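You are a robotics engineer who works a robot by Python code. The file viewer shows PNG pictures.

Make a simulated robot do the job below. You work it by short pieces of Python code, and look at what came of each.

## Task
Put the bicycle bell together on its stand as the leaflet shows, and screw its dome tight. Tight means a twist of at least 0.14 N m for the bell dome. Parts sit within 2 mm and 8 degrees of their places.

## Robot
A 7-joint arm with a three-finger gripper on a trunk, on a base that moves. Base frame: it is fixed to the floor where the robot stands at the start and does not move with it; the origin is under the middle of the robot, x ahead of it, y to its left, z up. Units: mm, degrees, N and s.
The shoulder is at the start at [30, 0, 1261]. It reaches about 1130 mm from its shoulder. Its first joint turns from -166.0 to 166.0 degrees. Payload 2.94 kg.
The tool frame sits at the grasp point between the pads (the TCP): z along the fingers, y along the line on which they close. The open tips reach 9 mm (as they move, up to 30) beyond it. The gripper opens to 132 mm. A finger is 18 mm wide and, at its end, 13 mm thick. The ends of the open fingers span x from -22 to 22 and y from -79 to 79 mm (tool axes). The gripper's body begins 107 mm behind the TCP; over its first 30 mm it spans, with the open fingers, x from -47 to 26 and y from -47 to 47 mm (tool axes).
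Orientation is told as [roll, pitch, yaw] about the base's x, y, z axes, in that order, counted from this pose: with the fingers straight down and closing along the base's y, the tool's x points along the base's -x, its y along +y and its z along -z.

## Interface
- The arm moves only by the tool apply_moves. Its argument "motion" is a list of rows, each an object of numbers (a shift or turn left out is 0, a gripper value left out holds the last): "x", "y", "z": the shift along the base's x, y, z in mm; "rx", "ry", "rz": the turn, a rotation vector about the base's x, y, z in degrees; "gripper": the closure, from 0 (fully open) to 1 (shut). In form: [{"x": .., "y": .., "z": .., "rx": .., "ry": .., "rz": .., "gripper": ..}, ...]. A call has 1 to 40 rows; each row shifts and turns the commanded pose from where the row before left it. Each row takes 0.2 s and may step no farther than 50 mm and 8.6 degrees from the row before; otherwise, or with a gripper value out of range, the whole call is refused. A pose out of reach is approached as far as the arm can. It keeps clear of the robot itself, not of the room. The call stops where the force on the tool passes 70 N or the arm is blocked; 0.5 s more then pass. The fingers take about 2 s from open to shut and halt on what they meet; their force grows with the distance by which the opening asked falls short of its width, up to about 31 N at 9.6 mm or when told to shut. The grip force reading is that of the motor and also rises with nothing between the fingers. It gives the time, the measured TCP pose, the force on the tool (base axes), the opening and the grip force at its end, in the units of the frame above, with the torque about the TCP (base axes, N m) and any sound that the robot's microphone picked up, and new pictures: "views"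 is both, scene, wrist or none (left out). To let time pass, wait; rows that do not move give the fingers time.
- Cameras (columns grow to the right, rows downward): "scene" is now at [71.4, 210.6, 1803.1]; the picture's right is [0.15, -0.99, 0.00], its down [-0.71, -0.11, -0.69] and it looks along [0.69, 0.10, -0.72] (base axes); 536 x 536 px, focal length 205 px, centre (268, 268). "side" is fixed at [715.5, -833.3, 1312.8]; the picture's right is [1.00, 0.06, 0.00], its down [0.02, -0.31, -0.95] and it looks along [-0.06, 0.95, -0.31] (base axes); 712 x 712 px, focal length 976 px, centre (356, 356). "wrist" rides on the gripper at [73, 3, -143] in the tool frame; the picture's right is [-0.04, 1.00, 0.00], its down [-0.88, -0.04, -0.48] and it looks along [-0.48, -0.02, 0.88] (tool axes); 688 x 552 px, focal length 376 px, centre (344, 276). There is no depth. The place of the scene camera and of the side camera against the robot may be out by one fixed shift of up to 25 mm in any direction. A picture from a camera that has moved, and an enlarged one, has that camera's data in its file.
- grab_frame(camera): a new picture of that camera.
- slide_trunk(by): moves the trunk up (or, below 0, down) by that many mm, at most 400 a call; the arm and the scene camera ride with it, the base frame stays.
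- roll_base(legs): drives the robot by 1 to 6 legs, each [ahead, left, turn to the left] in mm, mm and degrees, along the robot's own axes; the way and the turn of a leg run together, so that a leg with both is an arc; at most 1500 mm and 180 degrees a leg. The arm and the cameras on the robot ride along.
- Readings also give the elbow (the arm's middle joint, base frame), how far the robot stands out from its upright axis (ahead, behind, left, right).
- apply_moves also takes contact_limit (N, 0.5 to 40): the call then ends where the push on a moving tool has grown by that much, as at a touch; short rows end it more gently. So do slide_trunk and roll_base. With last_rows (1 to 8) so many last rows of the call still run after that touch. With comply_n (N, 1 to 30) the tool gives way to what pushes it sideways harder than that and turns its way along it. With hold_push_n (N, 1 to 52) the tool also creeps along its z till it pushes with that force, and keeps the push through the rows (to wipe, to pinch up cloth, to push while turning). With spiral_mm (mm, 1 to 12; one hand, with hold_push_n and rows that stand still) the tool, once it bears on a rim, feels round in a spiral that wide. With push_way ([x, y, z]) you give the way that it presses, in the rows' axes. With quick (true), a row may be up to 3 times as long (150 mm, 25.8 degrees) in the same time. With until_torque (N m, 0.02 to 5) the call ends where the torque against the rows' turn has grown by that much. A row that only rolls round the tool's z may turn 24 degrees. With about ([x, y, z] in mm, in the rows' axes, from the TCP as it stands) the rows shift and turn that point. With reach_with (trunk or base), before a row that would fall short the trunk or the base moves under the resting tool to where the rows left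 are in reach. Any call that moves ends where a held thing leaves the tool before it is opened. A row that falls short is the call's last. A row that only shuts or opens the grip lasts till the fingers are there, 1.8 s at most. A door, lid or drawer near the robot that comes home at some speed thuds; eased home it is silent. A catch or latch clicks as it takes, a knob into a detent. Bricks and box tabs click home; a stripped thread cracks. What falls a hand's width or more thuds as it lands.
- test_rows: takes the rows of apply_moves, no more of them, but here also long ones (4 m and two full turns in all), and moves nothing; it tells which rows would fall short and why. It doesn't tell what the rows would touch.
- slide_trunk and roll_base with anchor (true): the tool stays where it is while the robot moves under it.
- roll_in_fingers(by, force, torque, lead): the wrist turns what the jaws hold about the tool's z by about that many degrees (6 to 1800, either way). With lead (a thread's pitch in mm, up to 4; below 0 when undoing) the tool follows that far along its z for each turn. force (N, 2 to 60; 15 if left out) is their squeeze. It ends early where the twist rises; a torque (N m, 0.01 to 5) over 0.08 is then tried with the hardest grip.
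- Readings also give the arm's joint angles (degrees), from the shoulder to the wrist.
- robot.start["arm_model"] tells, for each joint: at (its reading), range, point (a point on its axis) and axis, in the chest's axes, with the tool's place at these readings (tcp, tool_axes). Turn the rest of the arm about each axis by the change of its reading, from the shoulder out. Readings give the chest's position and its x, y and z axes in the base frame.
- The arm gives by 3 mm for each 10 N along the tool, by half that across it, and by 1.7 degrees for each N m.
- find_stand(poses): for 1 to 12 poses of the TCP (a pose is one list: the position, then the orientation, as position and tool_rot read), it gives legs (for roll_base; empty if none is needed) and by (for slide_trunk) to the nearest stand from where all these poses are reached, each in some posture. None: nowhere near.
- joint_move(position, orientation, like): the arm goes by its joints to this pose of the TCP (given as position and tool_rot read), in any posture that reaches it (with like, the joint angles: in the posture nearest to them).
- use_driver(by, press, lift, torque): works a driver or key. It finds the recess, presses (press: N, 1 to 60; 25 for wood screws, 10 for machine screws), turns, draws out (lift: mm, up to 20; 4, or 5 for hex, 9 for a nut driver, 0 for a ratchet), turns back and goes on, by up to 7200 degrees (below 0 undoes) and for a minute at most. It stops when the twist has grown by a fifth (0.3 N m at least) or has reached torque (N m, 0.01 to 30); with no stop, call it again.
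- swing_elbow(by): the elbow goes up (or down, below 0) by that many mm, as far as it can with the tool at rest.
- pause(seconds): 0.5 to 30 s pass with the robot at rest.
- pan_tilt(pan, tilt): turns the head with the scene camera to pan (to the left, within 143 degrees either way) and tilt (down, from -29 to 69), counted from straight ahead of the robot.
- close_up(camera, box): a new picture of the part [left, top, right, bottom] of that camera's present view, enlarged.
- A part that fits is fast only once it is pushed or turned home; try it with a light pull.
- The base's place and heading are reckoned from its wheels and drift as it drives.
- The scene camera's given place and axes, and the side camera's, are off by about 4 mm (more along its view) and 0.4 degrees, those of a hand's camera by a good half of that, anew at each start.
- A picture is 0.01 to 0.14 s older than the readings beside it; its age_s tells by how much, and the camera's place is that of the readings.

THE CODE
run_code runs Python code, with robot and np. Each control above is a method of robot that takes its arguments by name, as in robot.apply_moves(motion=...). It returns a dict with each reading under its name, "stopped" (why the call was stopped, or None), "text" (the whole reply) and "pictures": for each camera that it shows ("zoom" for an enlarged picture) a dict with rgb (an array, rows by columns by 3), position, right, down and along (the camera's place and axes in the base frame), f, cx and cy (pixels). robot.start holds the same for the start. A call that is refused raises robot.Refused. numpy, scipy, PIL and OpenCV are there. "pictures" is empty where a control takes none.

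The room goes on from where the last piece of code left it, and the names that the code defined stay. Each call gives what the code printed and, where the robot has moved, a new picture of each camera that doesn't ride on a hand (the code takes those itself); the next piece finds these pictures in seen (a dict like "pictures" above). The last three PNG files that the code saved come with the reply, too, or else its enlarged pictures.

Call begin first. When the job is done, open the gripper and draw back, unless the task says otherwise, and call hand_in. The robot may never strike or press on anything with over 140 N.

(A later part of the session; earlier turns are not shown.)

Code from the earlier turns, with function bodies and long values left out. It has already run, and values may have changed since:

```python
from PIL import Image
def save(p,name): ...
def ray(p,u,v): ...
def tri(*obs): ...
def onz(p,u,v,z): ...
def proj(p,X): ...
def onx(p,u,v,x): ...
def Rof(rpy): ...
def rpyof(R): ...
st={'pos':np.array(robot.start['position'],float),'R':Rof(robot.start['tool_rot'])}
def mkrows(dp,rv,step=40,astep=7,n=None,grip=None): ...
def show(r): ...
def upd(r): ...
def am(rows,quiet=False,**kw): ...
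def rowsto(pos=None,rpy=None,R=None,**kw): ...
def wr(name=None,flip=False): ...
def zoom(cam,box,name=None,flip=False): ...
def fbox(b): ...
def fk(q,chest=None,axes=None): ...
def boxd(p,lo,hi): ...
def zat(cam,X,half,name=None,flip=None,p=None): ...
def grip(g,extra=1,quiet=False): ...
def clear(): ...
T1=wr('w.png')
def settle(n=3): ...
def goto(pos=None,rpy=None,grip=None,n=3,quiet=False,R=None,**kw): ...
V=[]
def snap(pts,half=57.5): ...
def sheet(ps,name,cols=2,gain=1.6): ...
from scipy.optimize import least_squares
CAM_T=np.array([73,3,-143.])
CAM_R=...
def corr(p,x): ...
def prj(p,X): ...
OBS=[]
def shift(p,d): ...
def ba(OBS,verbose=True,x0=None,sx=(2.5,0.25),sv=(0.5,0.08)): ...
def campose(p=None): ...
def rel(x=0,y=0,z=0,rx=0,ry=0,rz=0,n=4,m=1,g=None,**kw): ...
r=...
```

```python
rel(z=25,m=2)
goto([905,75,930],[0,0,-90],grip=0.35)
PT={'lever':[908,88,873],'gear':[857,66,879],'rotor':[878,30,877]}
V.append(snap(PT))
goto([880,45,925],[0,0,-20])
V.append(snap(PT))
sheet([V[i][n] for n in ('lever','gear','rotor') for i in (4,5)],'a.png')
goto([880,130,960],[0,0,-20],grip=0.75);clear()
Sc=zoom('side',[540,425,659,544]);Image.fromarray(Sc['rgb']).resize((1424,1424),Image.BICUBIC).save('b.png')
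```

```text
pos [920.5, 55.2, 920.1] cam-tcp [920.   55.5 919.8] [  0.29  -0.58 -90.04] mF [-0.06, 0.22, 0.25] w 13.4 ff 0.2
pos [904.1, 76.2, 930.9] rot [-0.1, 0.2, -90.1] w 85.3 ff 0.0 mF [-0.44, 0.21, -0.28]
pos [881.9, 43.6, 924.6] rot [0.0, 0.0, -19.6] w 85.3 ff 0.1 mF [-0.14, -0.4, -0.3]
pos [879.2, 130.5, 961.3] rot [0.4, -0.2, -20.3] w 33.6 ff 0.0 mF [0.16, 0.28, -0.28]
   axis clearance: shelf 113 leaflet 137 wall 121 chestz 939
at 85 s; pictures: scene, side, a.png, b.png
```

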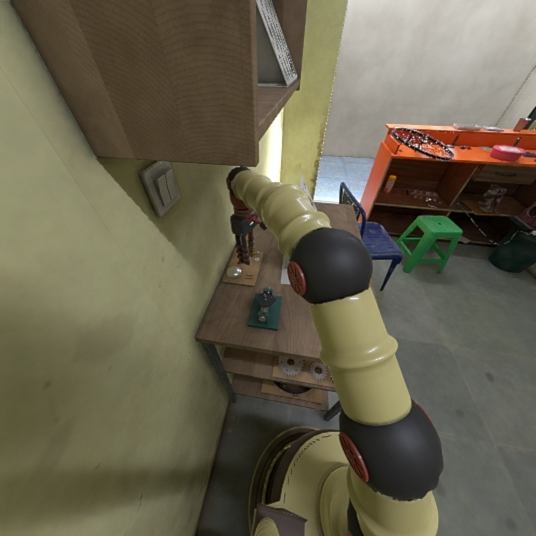

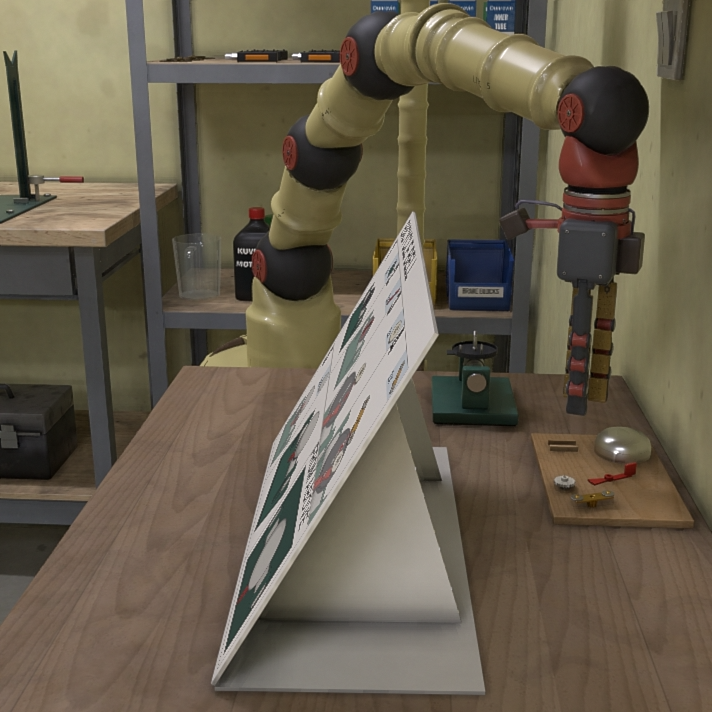

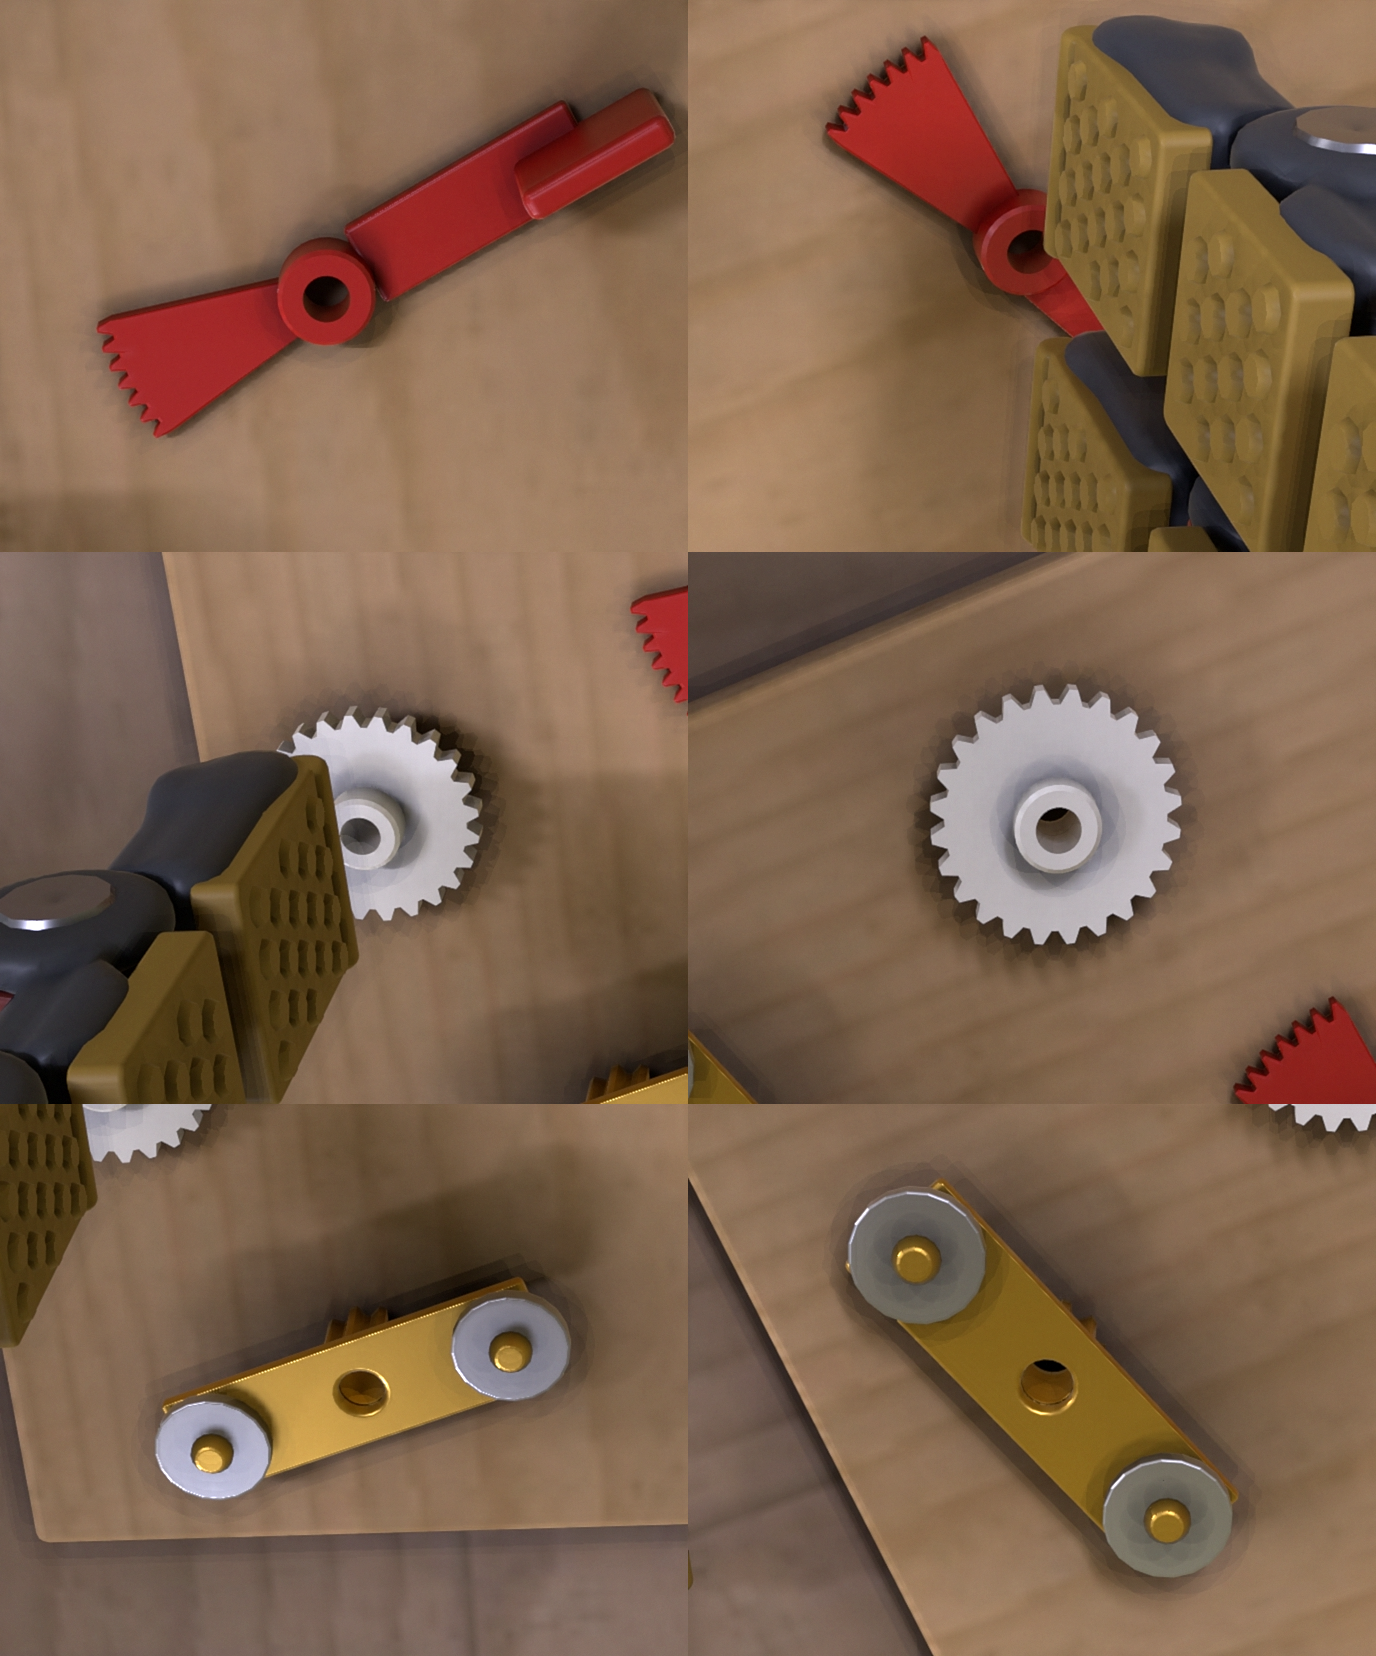

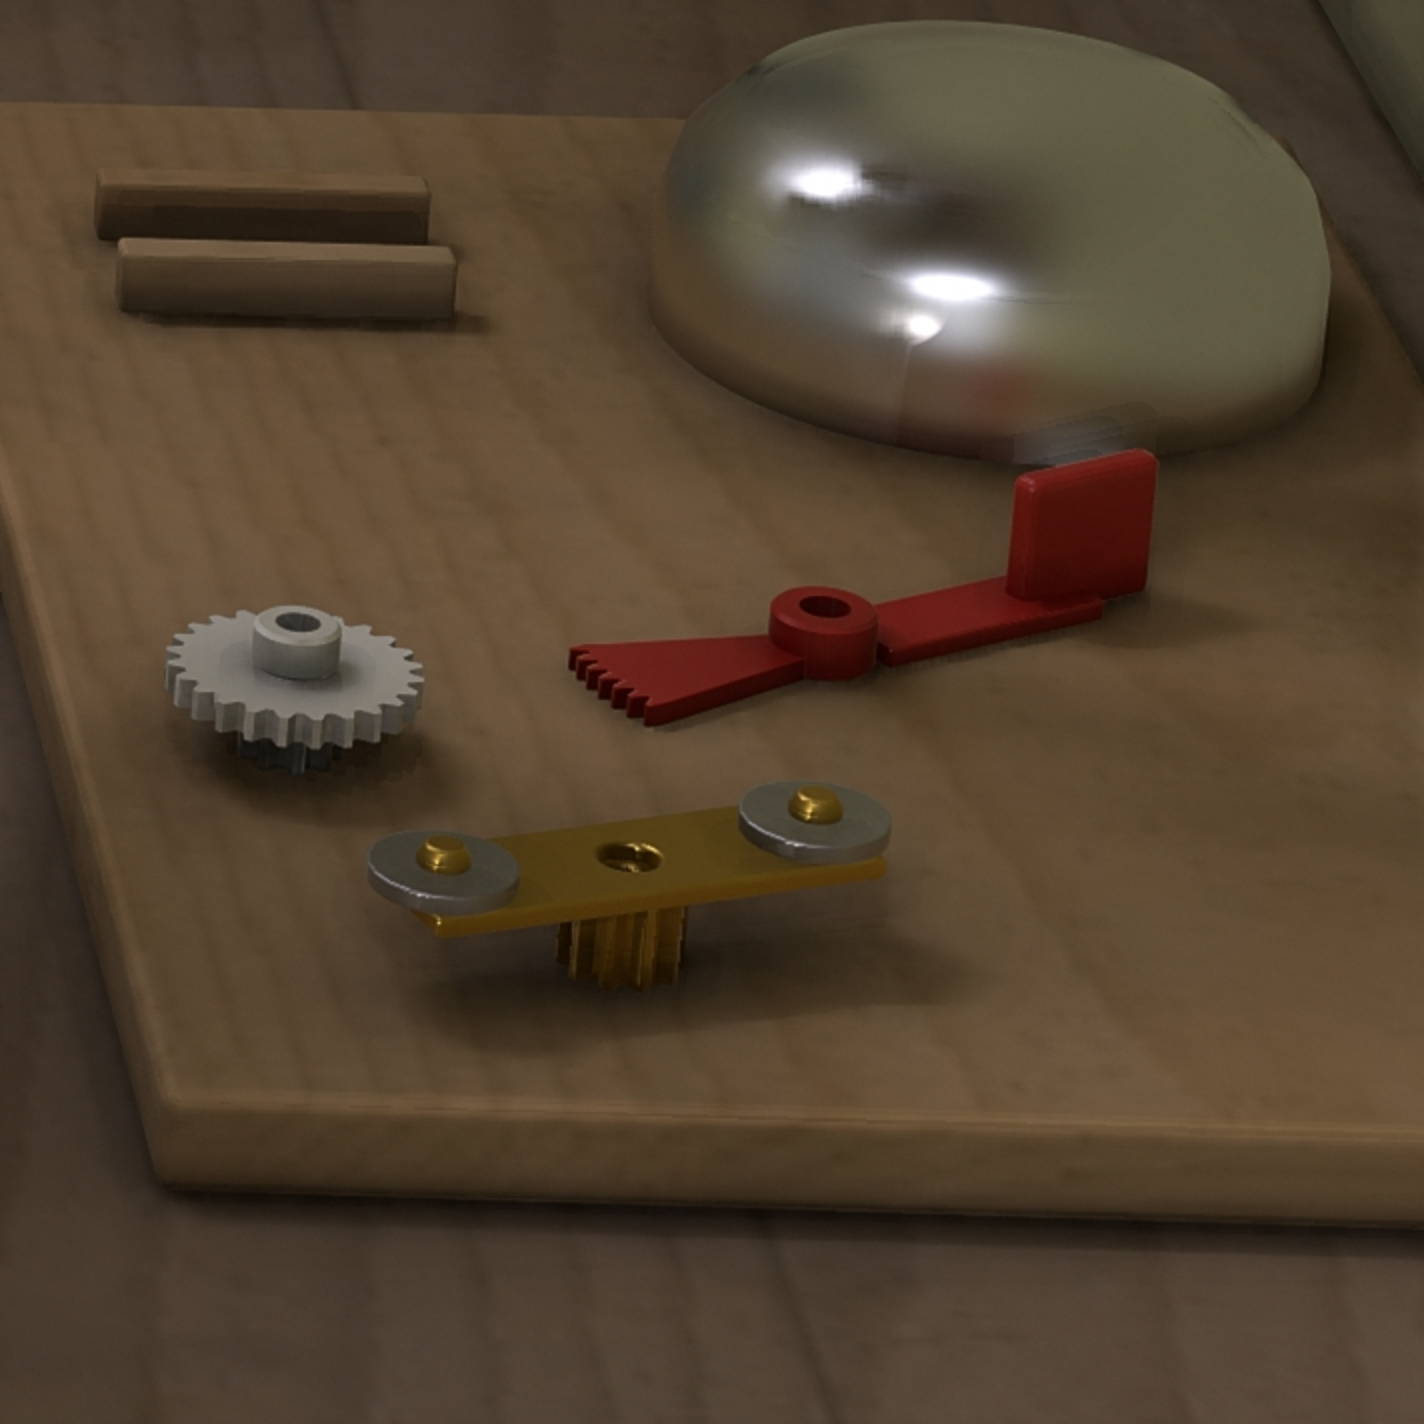

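```python
OBS+= [('lh',V[4]['lever'],(326,298)),('gh',V[4]['gear'],(360,285)),('gh',V[5]['gear'],(370,278)),
 ('rh',V[4]['rotor'],(361,288)),('rh',V[5]['rotor'],(360,283)),('rA',V[4]['rotor'],(210,354)),('rA',V[5]['rotor'],(227,155)),('rB',V[4]['rotor'],(511,252)),('rB',V[5]['rotor'],(479,421)),
 ('pi',V[4]['lever'],(534,208)),('po',V[4]['lever'],(667,130))]
def ba(OBS,zc={},verbose=True,x0=None,sx=(2.5,0.25),sv=(0.4,0.08)):
    names=sorted(set(o[0] for o in OBS))
    vk=lambda p:tuple(np.round(p['position'],1))
    views=[]
    for o in OBS:
        if vk(o[1]) not in views: views.append(vk(o[1]))
    x0=np.zeros(6) if x0 is None else x0
    X0=np.concatenate([tri(*[(p,*u) for k,p,u in OBS if k==n])[0] for n in names]);nb=6+len(X0)
    def res(z):
        x=z[:6];r=[];D=z[nb:].reshape(-1,6)
        for k,p,u in OBS:
            i=names.index(k);r+=list((prj(shift(corr(p,x),D[views.index(vk(p))]),z[6+3*i:9+3*i])-u)/1.2)
        return np.array(r+list((x-x0)[:3]/sx[0])+list((x-x0)[3:]/sx[1])+list((D[:,:3]/sv[0]).ravel())+list((D[:,3:]/sv[1]).ravel())+[(z[8+3*names.index(k)]-v)/0.4 for k,v in zc.items()])
    s=least_squares(res,np.concatenate([x0,X0,np.zeros(6*len(views))]))
    sd=np.sqrt(np.diag(np.linalg.inv(s.jac.T@s.jac)))
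    if verbose:
        print('cal',s.x[:6].round(2),'sd',sd[:6].round(2),'cost',round(s.cost,1))
        r=s.fun[:2*len(OBS)].reshape(-1,2)*1.2
        for i,n in enumerate(names): print(n,s.x[6+3*i:9+3*i].round(2),sd[6+3*i:9+3*i].round(1),'maxres',np.abs([r[j] for j,o in enumerate(OBS) if o[0]==n]).max().round(1))
        print(s.x[nb:].reshape(-1,6).round(2))
    return s.x[:6],{n:s.x[6+3*i:9+3*i] for i,n in enumerate(names)}
ZC={'lh':872.4,'gh':879.3,'rh':877.2}
CAL,P3=ba(OBS,ZC)
goto([840,200,1000],[0,0,-60],grip=0.35);clear()
U=[];SP={'b':[781,309,943]}
for pos,yaw in (([785,295,1003],-90),([790,305,1003],-10),([785,305,1003],-140),([775,310,1003],-190)):
    goto(pos,[0,0,yaw]);clear();U.append(snap(SP,half=60))
sheet([u['b'] for u in U],'a.png',gain=1.3)
```

```text
cal [ 0.23 -2.34  1.87 -0.16  0.09  0.16] sd [0.94 0.78 1.79 0.17 0.2  0.23] cost 22.8
gh [856.61  65.98 879.31] [0.4 0.3 0.3] maxres 1.0
lh [904.02  86.3  872.55] [0.3 0.4 0.3] maxres 0.7
pi [922.07  95.73 880.06] [0.4 0.5 0.4] maxres 2.8
po [933.34 101.96 880.71] [0.5 0.5 0.5] maxres 1.2
rA [861.84  24.14 879.73] [0.4 0.4 0.3] maxres 2.2
rB [893.07  34.67 879.82] [0.3 0.3 0.3] maxres 1.0
rh [877.58  29.45 877.08] [0.3 0.4 0.3] maxres 1.4
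[[-0.39  0.24 -0.01  0.04  0.06 -0.03]
 [ 0.36 -0.12 -0.3  -0.   -0.03  0.01]
 [ 0.22  0.15  0.3   0.04 -0.07 -0.09]
 [ 0.34 -0.3   0.35 -0.07 -0.03  0.03]
 [-0.28  0.1  -0.2   0.02  0.02  0.02]
 [-0.25 -0.08 -0.19 -0.02  0.05  0.03]]
pos [840.8, 201.1, 998.7] rot [-0.4, 0.0, -59.9] w 85.5 ff 0.0 mF [-0.2, 0.17, -0.07]
   axis clearance: shelf 84 leaflet 107 wall 158 chestz 938
pos [784.6, 295.1, 1003.7] rot [0.0, 0.2, -89.9] w 85.5 ff 0.1 mF [-0.47, 0.0, -0.08]
   axis clearance: shelf 93 leaflet 135 wall 215 chestz 939
pos [790.0, 303.0, 1002.6] rot [0.3, 0.1, -10.3] w 85.5 ff 0.1 mF [-0.15, 0.15, 0.03]
   axis clearance: shelf 91 leaflet 145 wall 211 chestz 939
pos [784.2, 306.0, 1003.2] rot [-0.3, -0.1, -139.8] w 85.5 ff 0.0 mF [-0.2, -0.18, 0.24]
   axis clearance: shelf 94 leaflet 145 wall 216 chestz 939
pos [773.7, 310.5, 1004.5] rot [0.0, -0.2, 170.1] w 85.5 ff 0.0 mF [-0.47, -0.1, 0.11]
   axis clearance: shelf 98 leaflet 147 wall 226 chestz 939
at 99 s; pictures: scene, side, a.png
```

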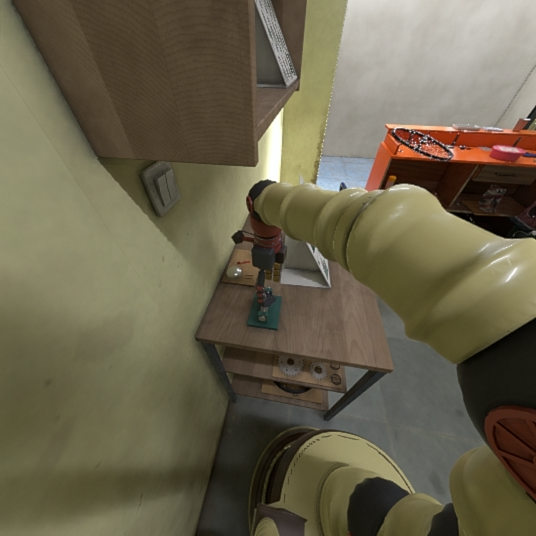

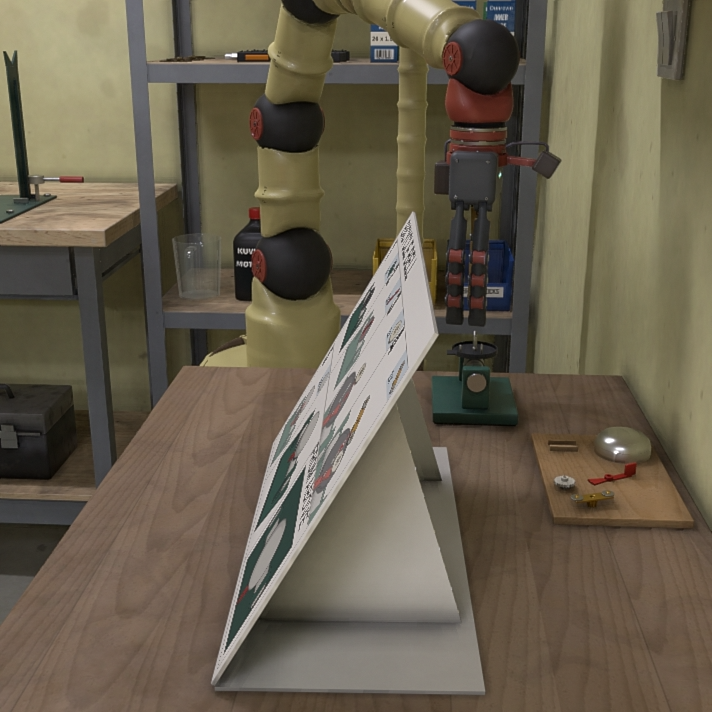

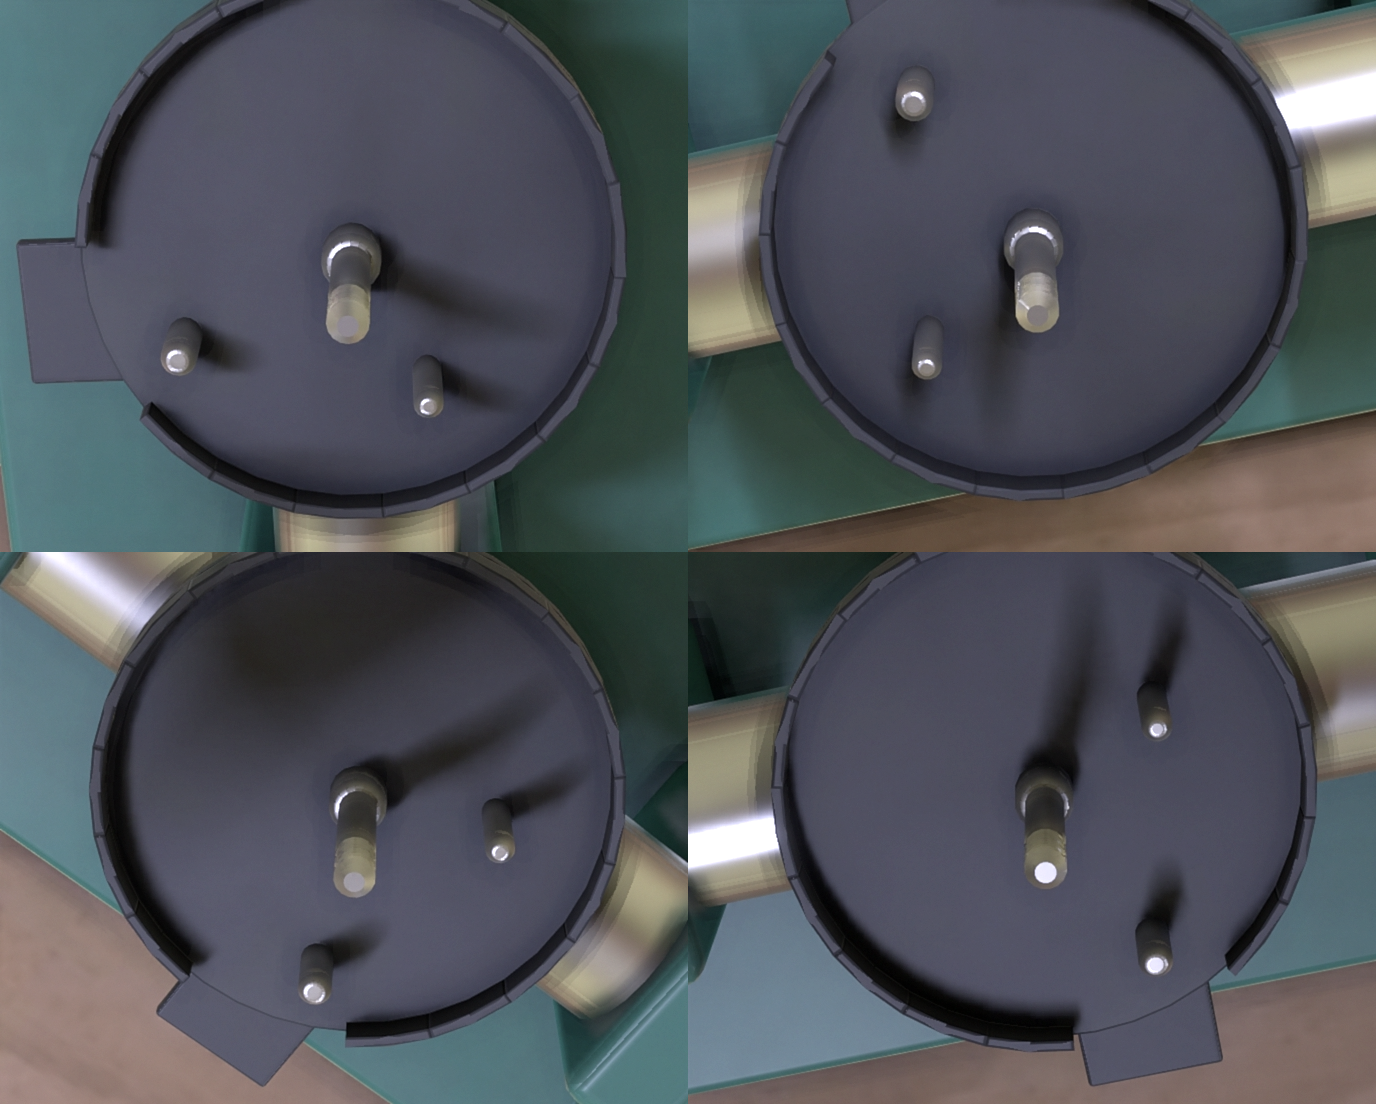

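```python
OB2={'post':[(348,326),(349,315),(353,330),(357,321)],'lpin':[(176,362),(224,103),(314,441),(467,413)],'gpin':[(428,406),(238,368),(500,301),(470,178)],
'tabA':[(17,242),None,(157,463),(402,534)],'tabB':[(32,382),None,(264,534),(534,507)],'rimE':[(140,416),None,(346,495),(546,422)]}
OBSb=[(k,u['b'],p) for k,l in OB2.items() for u,p in zip(U,l) if p]
CAL,P3=ba(OBS+OBSb,ZC)
Sd=zoom('side',[415,290,534,409]);Image.fromarray(np.clip(Sd['rgb'][150:500,150:560]*1.6,0,255).astype(np.uint8)).resize((1230,1050),Image.BICUBIC).save('b.png')
for a,b in (('lpin','gpin'),('post','gpin'),('post','lpin'),('tabB','tabA'),('pi','po'),('lh','po'),('rA','rB')):
    d=P3[b]-P3[a];print(a,b,np.linalg.norm(d[:2]).round(2),np.degrees(np.arctan2(d[1],d[0])).round(1))
```

```text
cal [ 0.02 -1.07  2.15 -0.13 -0.1   0.18] sd [0.92 0.57 1.76 0.16 0.16 0.22] cost 34.5
gh [857.03  66.23 879.36] [0.4 0.3 0.3] maxres 1.0
gpin [787.57 295.94 942.26] [0.3 0.3 1.3] maxres 0.8
lh [904.4   86.43 872.51] [0.3 0.4 0.3] maxres 0.7
lpin [762.87 300.67 939.15] [0.4 0.3 1.4] maxres 1.4
pi [922.46  95.81 879.96] [0.4 0.5 0.4] maxres 2.8
po [933.71 102.02 880.59] [0.5 0.5 0.4] maxres 1.3
post [780.5  308.51 955.25] [0.3 0.3 1.2] maxres 1.1
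rA [862.19  24.43 879.74] [0.4 0.4 0.3] maxres 2.2
rB [893.4  34.9 879.8] [0.3 0.3 0.3] maxres 1.0
rh [877.91  29.72 877.08] [0.3 0.4 0.3] maxres 1.5
rimE [757.88 293.01 933.67] [0.5 0.4 1.5] maxres 1.5
tabA [746.85 310.64 929.98] [0.6 0.3 1.5] maxres 1.3
tabB [746.52 295.91 929.27] [0.6 0.4 1.5] maxres 0.7
[[-0.5   0.35 -0.03  0.05  0.08 -0.03]
 [ 0.35 -0.25 -0.32 -0.02 -0.03 -0.  ]
 [ 0.45 -0.06  0.29  0.01 -0.1  -0.1 ]
 [ 0.32  0.09  0.4  -0.01 -0.03  0.02]
 [-0.46  0.2  -0.23  0.03  0.04  0.01]
 [-0.16 -0.33 -0.17 -0.05  0.04  0.02]
 [ 0.14  0.26 -0.13  0.02 -0.02  0.04]
 [ 0.05  0.33 -0.03  0.05 -0.    0.01]
 [ 0.11 -0.19  0.15 -0.   -0.   -0.04]
 [-0.3  -0.4   0.02 -0.06  0.03  0.04]]
lpin gpin 25.15 -10.8
post gpin 14.42 -60.7
post lpin 19.3 -156.0
tabB tabA 14.73 88.7
pi po 12.86 28.9
lh po 33.2 28.0
rA rB 32.91 18.5
at 99 s; pictures: b.png
```

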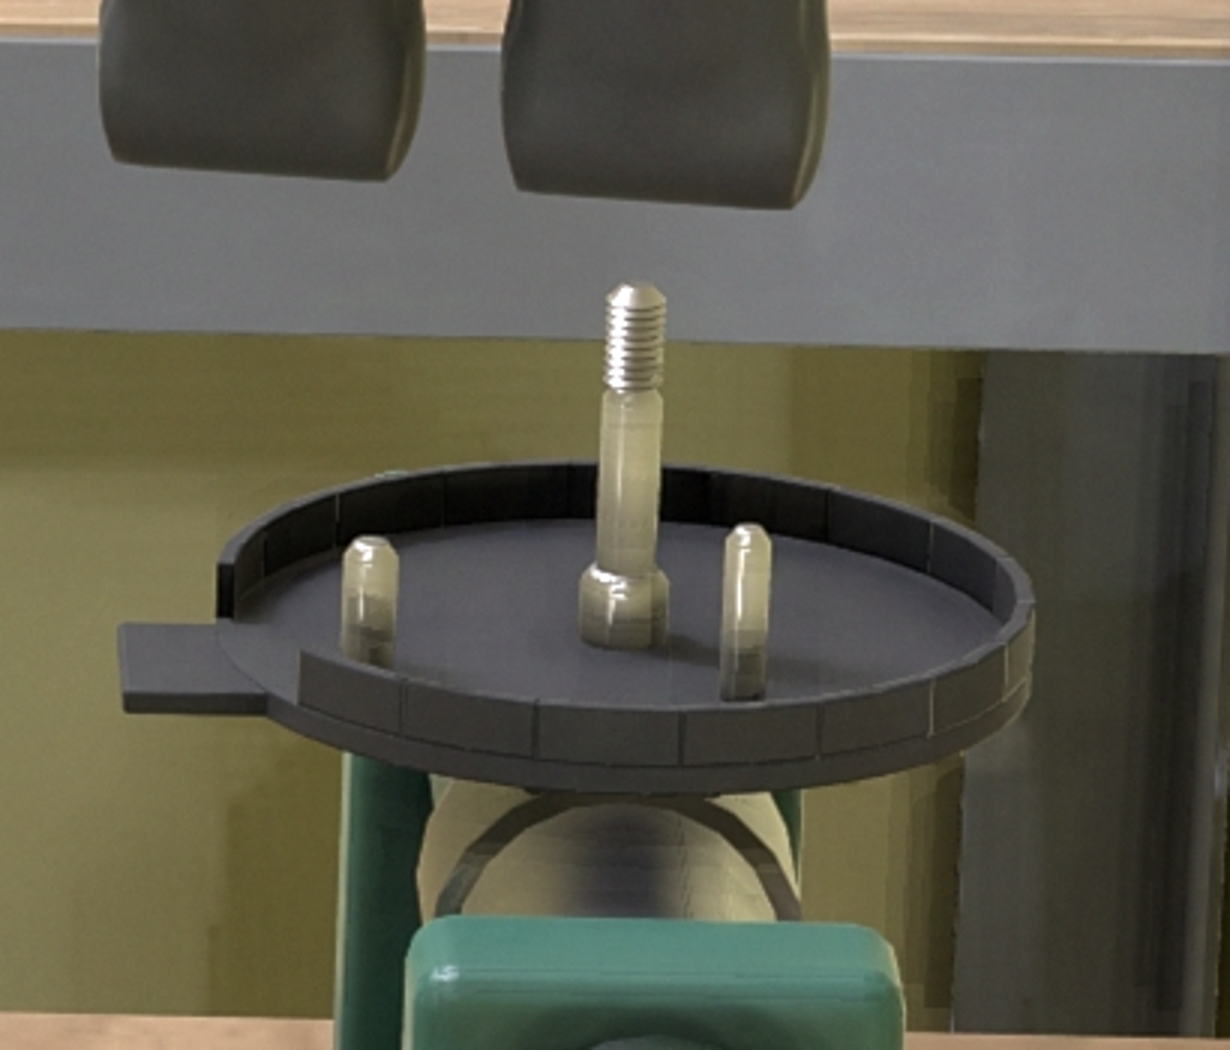

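```python
goto([800,260,1003],[0,0,-100]);
goto([860,180,985],[0,0,-40]);clear()
goto([905,150,950],[0,0,-10],grip=0.3);clear()
D1=snap({'d':[932,157,878]},half=85)
goto([900,135,950],[0,0,-70]);clear()
D2=snap({'d':[932,157,878]},half=85)
sheet([D1['d'],D2['d']],'a.png',gain=1.2)
```

```text
pos [799.4, 259.4, 1000.7] rot [0.0, 0.1, -100.2] w 85.5 ff 0.0 mF [0.0, 0.04, -0.27]
pos [860.2, 180.2, 986.7] rot [0.1, 0.1, -40.2] w 85.5 ff 0.0 mF [0.23, -0.12, -0.26]
   axis clearance: shelf 90 leaflet 121 wall 140 chestz 938
pos [904.0, 149.6, 949.7] rot [-0.1, 0.2, -9.9] w 92.5 ff 0.0 mF [0.05, 0.09, 0.13]
   axis clearance: shelf 107 leaflet 165 wall 94 chestz 940
pos [900.4, 135.3, 948.9] rot [-0.1, -0.2, -69.8] w 92.6 ff 0.0 mF [-0.38, -0.11, 0.31]
   axis clearance: shelf 113 leaflet 157 wall 98 chestz 940
at 109 s; pictures: scene, side, a.png
```

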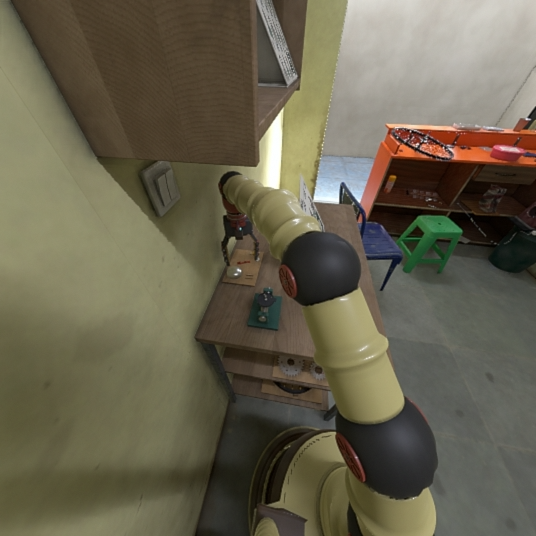

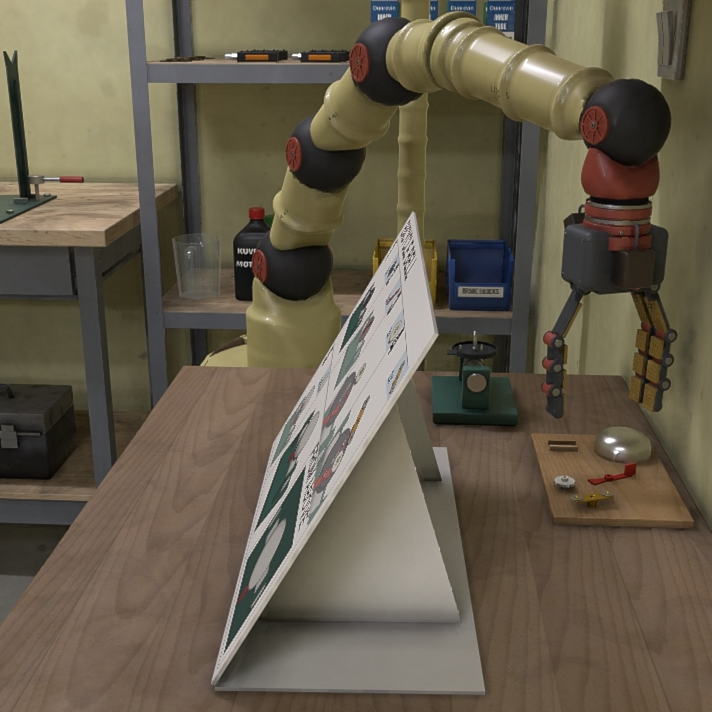

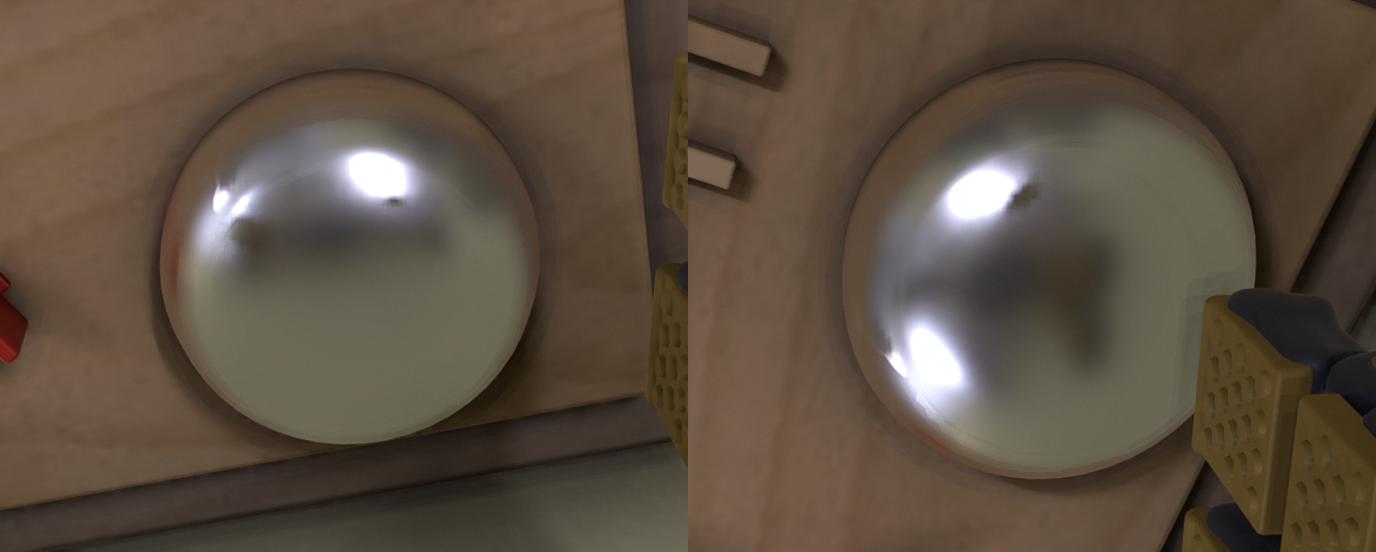

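```python
def onzc(p,u,v,z):
    o,d=ray(corr(p,CAL),u,v);return o+d*(z-o[2])/d[2]
def circ(P):
    P=np.array(P)[:,:2];A=np.c_[2*P,np.ones(len(P))];s=np.linalg.lstsq(A,(P**2).sum(1),rcond=None)[0]
    return s[:2].round(2),np.sqrt(s[2]+s[:2]@s[:2]).round(2)
print(circ([onzc(D1['d'],u,v,869) for u,v in [(350,68),(161,245),(538,245),(215,123),(485,123)]]))
print(circ([onzc(D2['d'],u-688,v,869) for u,v in [(1050,58),(843,265),(1255,255),(903,122),(1197,120)]]))
print(circ([onzc(D2['d'],u-688,v,874) for u,v in [(1050,479),(843,275),(1255,265),(903,420)]]))
print('wall',onzc(D1['d'],670,441,857),onzc(D1['d'],130,548,857))
a=np.radians(28.2);e=np.array([np.cos(a),np.sin(a),0]);nrm=np.array([-e[1],e[0],0])
LG=P3['lh']+26.5*e;print(LG)
goto([LG[0]-8,LG[1]-2,945],[0,0,28.2],grip=0.91);clear()
goto([LG[0],LG[1],925],[0,0,28.2]);clear()
rel()
def wz(X,half=57.5):
    p=robot.grab_frame(camera='wrist')['pictures']['wrist']
    return zat('wrist',X,half,p=corr(p,CAL))
def sz(X,half=59.5):
    return zat('side',np.array(X)+[5.5,-5.5,14.5],half)
Lw=wz(P3['lh']+12*e,75);Ls=sz(P3['lh']+[15,0,10])
sheet([Lw,Ls],'a.png',gain=1.4)
```

```text
(array([931.68, 156.69]), 29.75)
(array([934.34, 155.2 ]), 30.24)
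(array([934.49, 154.67]), 29.61)
wall [985.40201999 205.40602066 857.        ] [986.84023979 105.55111162 857.        ]
[927.75440299  98.94837755 872.51459052]
pos [922.2, 96.4, 944.4] rot [0.2, -0.2, 27.9] w 12.0 ff 0.0 mF [0.07, -0.1, 0.33]
   axis clearance: shelf 148 leaflet 148 wall 78 chestz 940
pos [926.7, 98.7, 925.9] rot [-0.2, -0.1, 28.5] w 12.0 ff 0.1 mF [0.35, -0.05, -0.56]
   axis clearance: shelf 152 leaflet 145 wall 72 chestz 940
pos [926.7, 98.7, 925.9] cam-tcp [927.4  98.5 925.2] [-0.25 -0.06 28.44] mF [0.01, -0.15, 0.08] w 12.3 ff 0.0
at 115 s; pictures: scene, side, a.png
```

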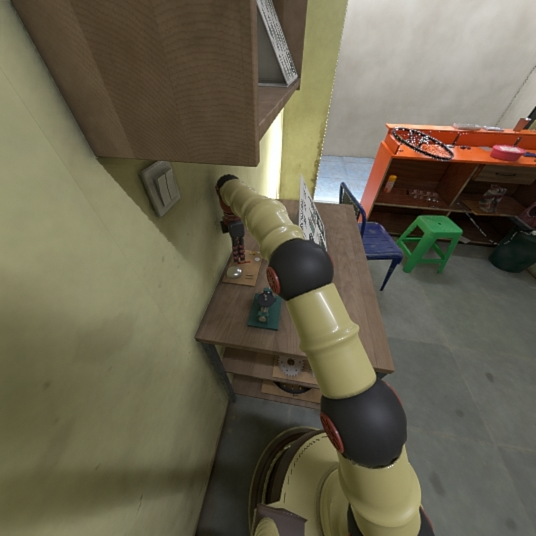

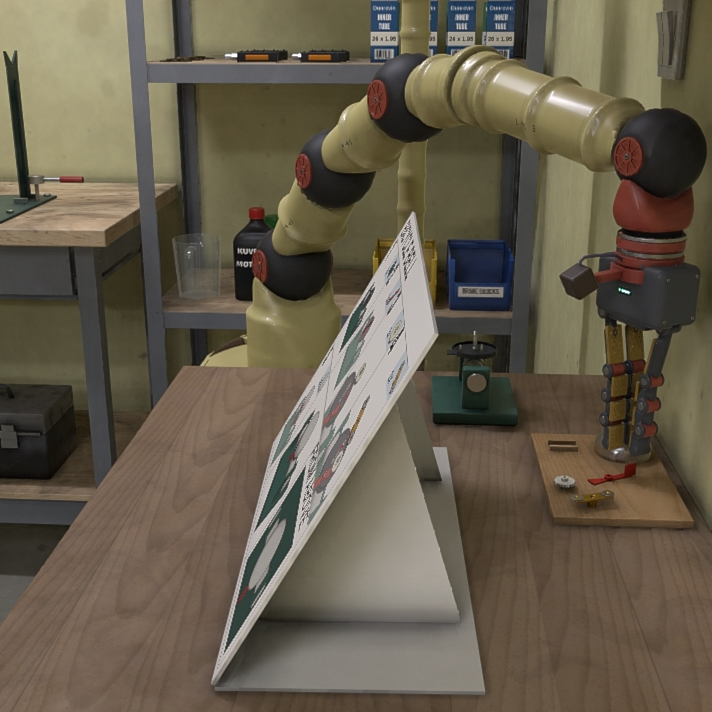

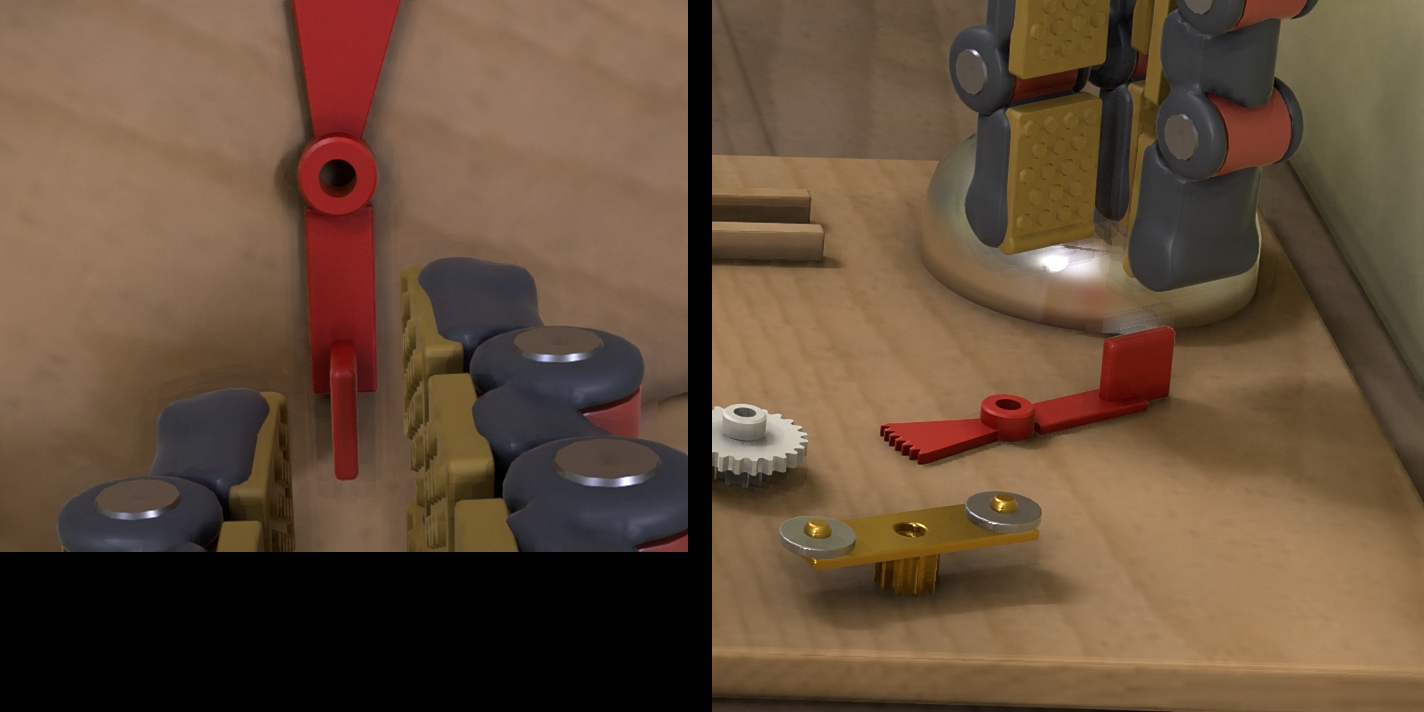

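```python
def ontool(p,u,v,zt):
    c,Rt=campose(p);o,d=ray(corr(p,CAL),u,v);o=Rt.T@(o-c);d=Rt.T@d
    return o+d*(zt-o[2])/d[2]
def prjt(p,Xt):
    c,Rt=campose(p);return prj(corr(p,CAL),c+Rt@np.array(Xt,float))
print('pads',ontool(Lw,288,394,28.7),ontool(Lw,403,272,28.7))
print('hub',ontool(Lw,338,177,925.2-872.5),onzc(Lw,338,177,872.5),'paddle',ontool(Lw,346,474,925.2-880.5),ontool(Lw,344,385,925.2-880.5))
rel(g=0.94,n=6)
rel(x=0.3,y=-0.3,z=-11,m=3)
Lw=wz(P3['lh']+12*e,75);Ls=sz(P3['lh']+[15,0,10])
sheet([Lw,Ls],'a.png',gain=1.4)
```

```text
pads [ 9.0674937  -5.71440699 28.7       ] [21.51469253  6.6031466  28.7       ]
hub [25.42649108  0.29525412 52.7       ] [905.09269033  86.52475479 872.5       ] paddle [-7.15968445 -0.25529086 44.7       ] [ 3.82167578 -0.0134573  44.7       ]
pos [926.5, 98.7, 926.0] cam-tcp [927.3  98.5 925.2] [-0.16 -0.03 28.44] mF [-0.14, 0.07, -0.04] w 8.4 ff 0.1
pos [927.9, 97.0, 914.5] cam-tcp [927.7  97.3 913.9] [-0.21  0.09 28.44] mF [0.08, -0.07, 0.19] w 8.4 ff 0.0
at 119 s; pictures: scene, side, a.png
```

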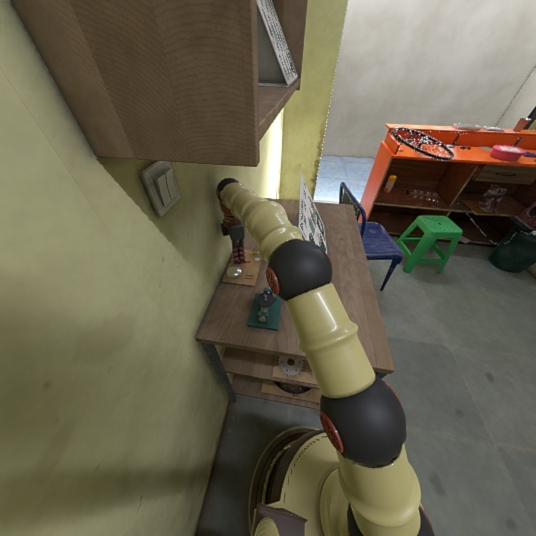

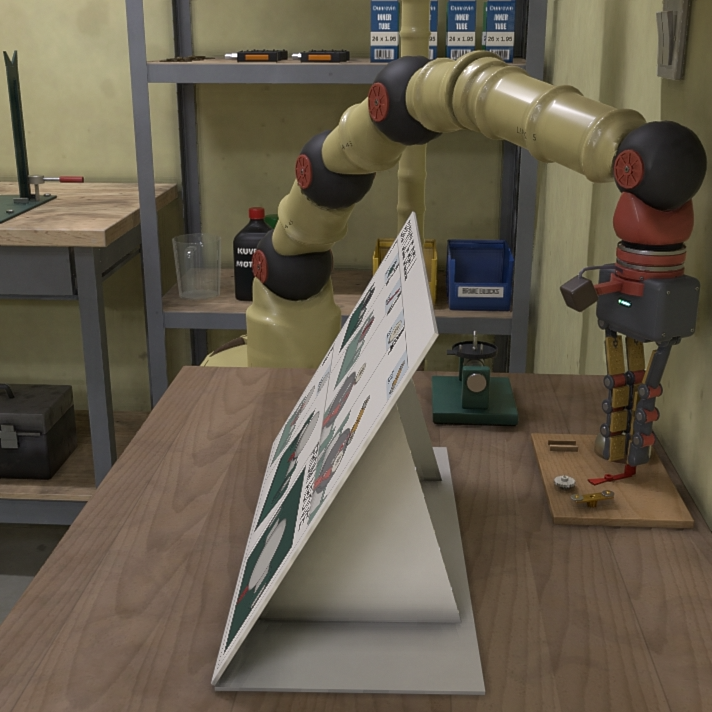

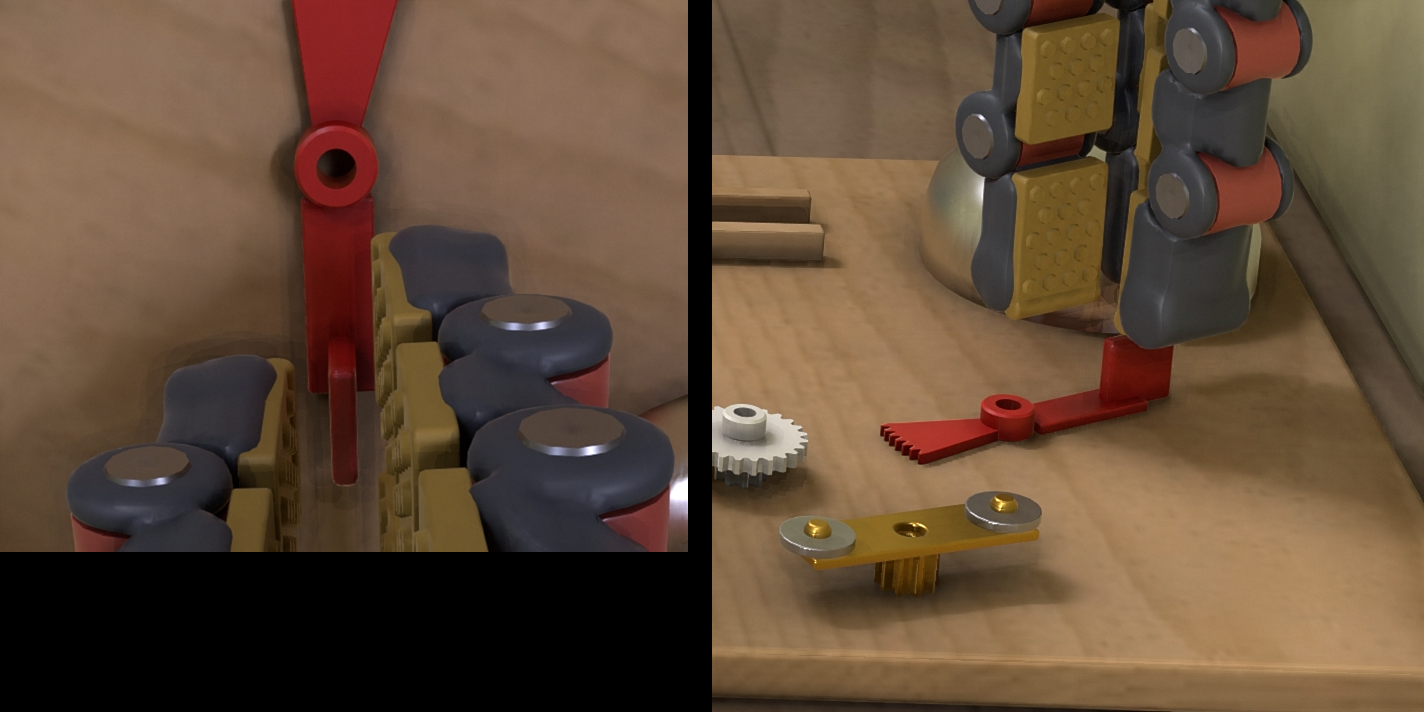

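```python
CAL[1]-=0.4
rel(x=1.0,y=0.6,n=2)
r=am([{'z':-1.0}]*12+[{'x':0.}]*3,contact_limit=2.5)
rel()
Lw=wz(P3['lh']+12*e,75);Ls=sz(P3['lh']+[15,0,10])
sheet([Lw,Ls],'a.png',gain=1.4)
```

```text
pos [928.5, 99.0, 914.1] cam-tcp [927.9  97.9 915.3] [-0.14  0.03 28.42] mF [-0.16, -0.29, -0.2] w 8.4 ff 0.1
t 122.4 pos [926.5, 99.2, 903.1] rot [-0.1, 0.0, 28.5] F [0.8, 0.5, 0.1] T [-0.02, 0.0, 0.02] w 8.4 ff 0.0 stop None
   q [-34.9, 40.2, 10.9, 50.5, 0.0, 78.0, -84.9] elb [696.2, 451.5, 1216.8]
   >> mean force: [0.24, 0.08, 0.24]
   >> joints allow a turn about the tool's z of: [250.0, -80.0]
pos [926.5, 99.2, 903.2] cam-tcp [927.9 100.6 902.8] [-0.01 -0.09 28.46] mF [0.15, -0.03, -0.14] w 8.4 ff 0.0
at 124 s; pictures: scene, side, a.png
```

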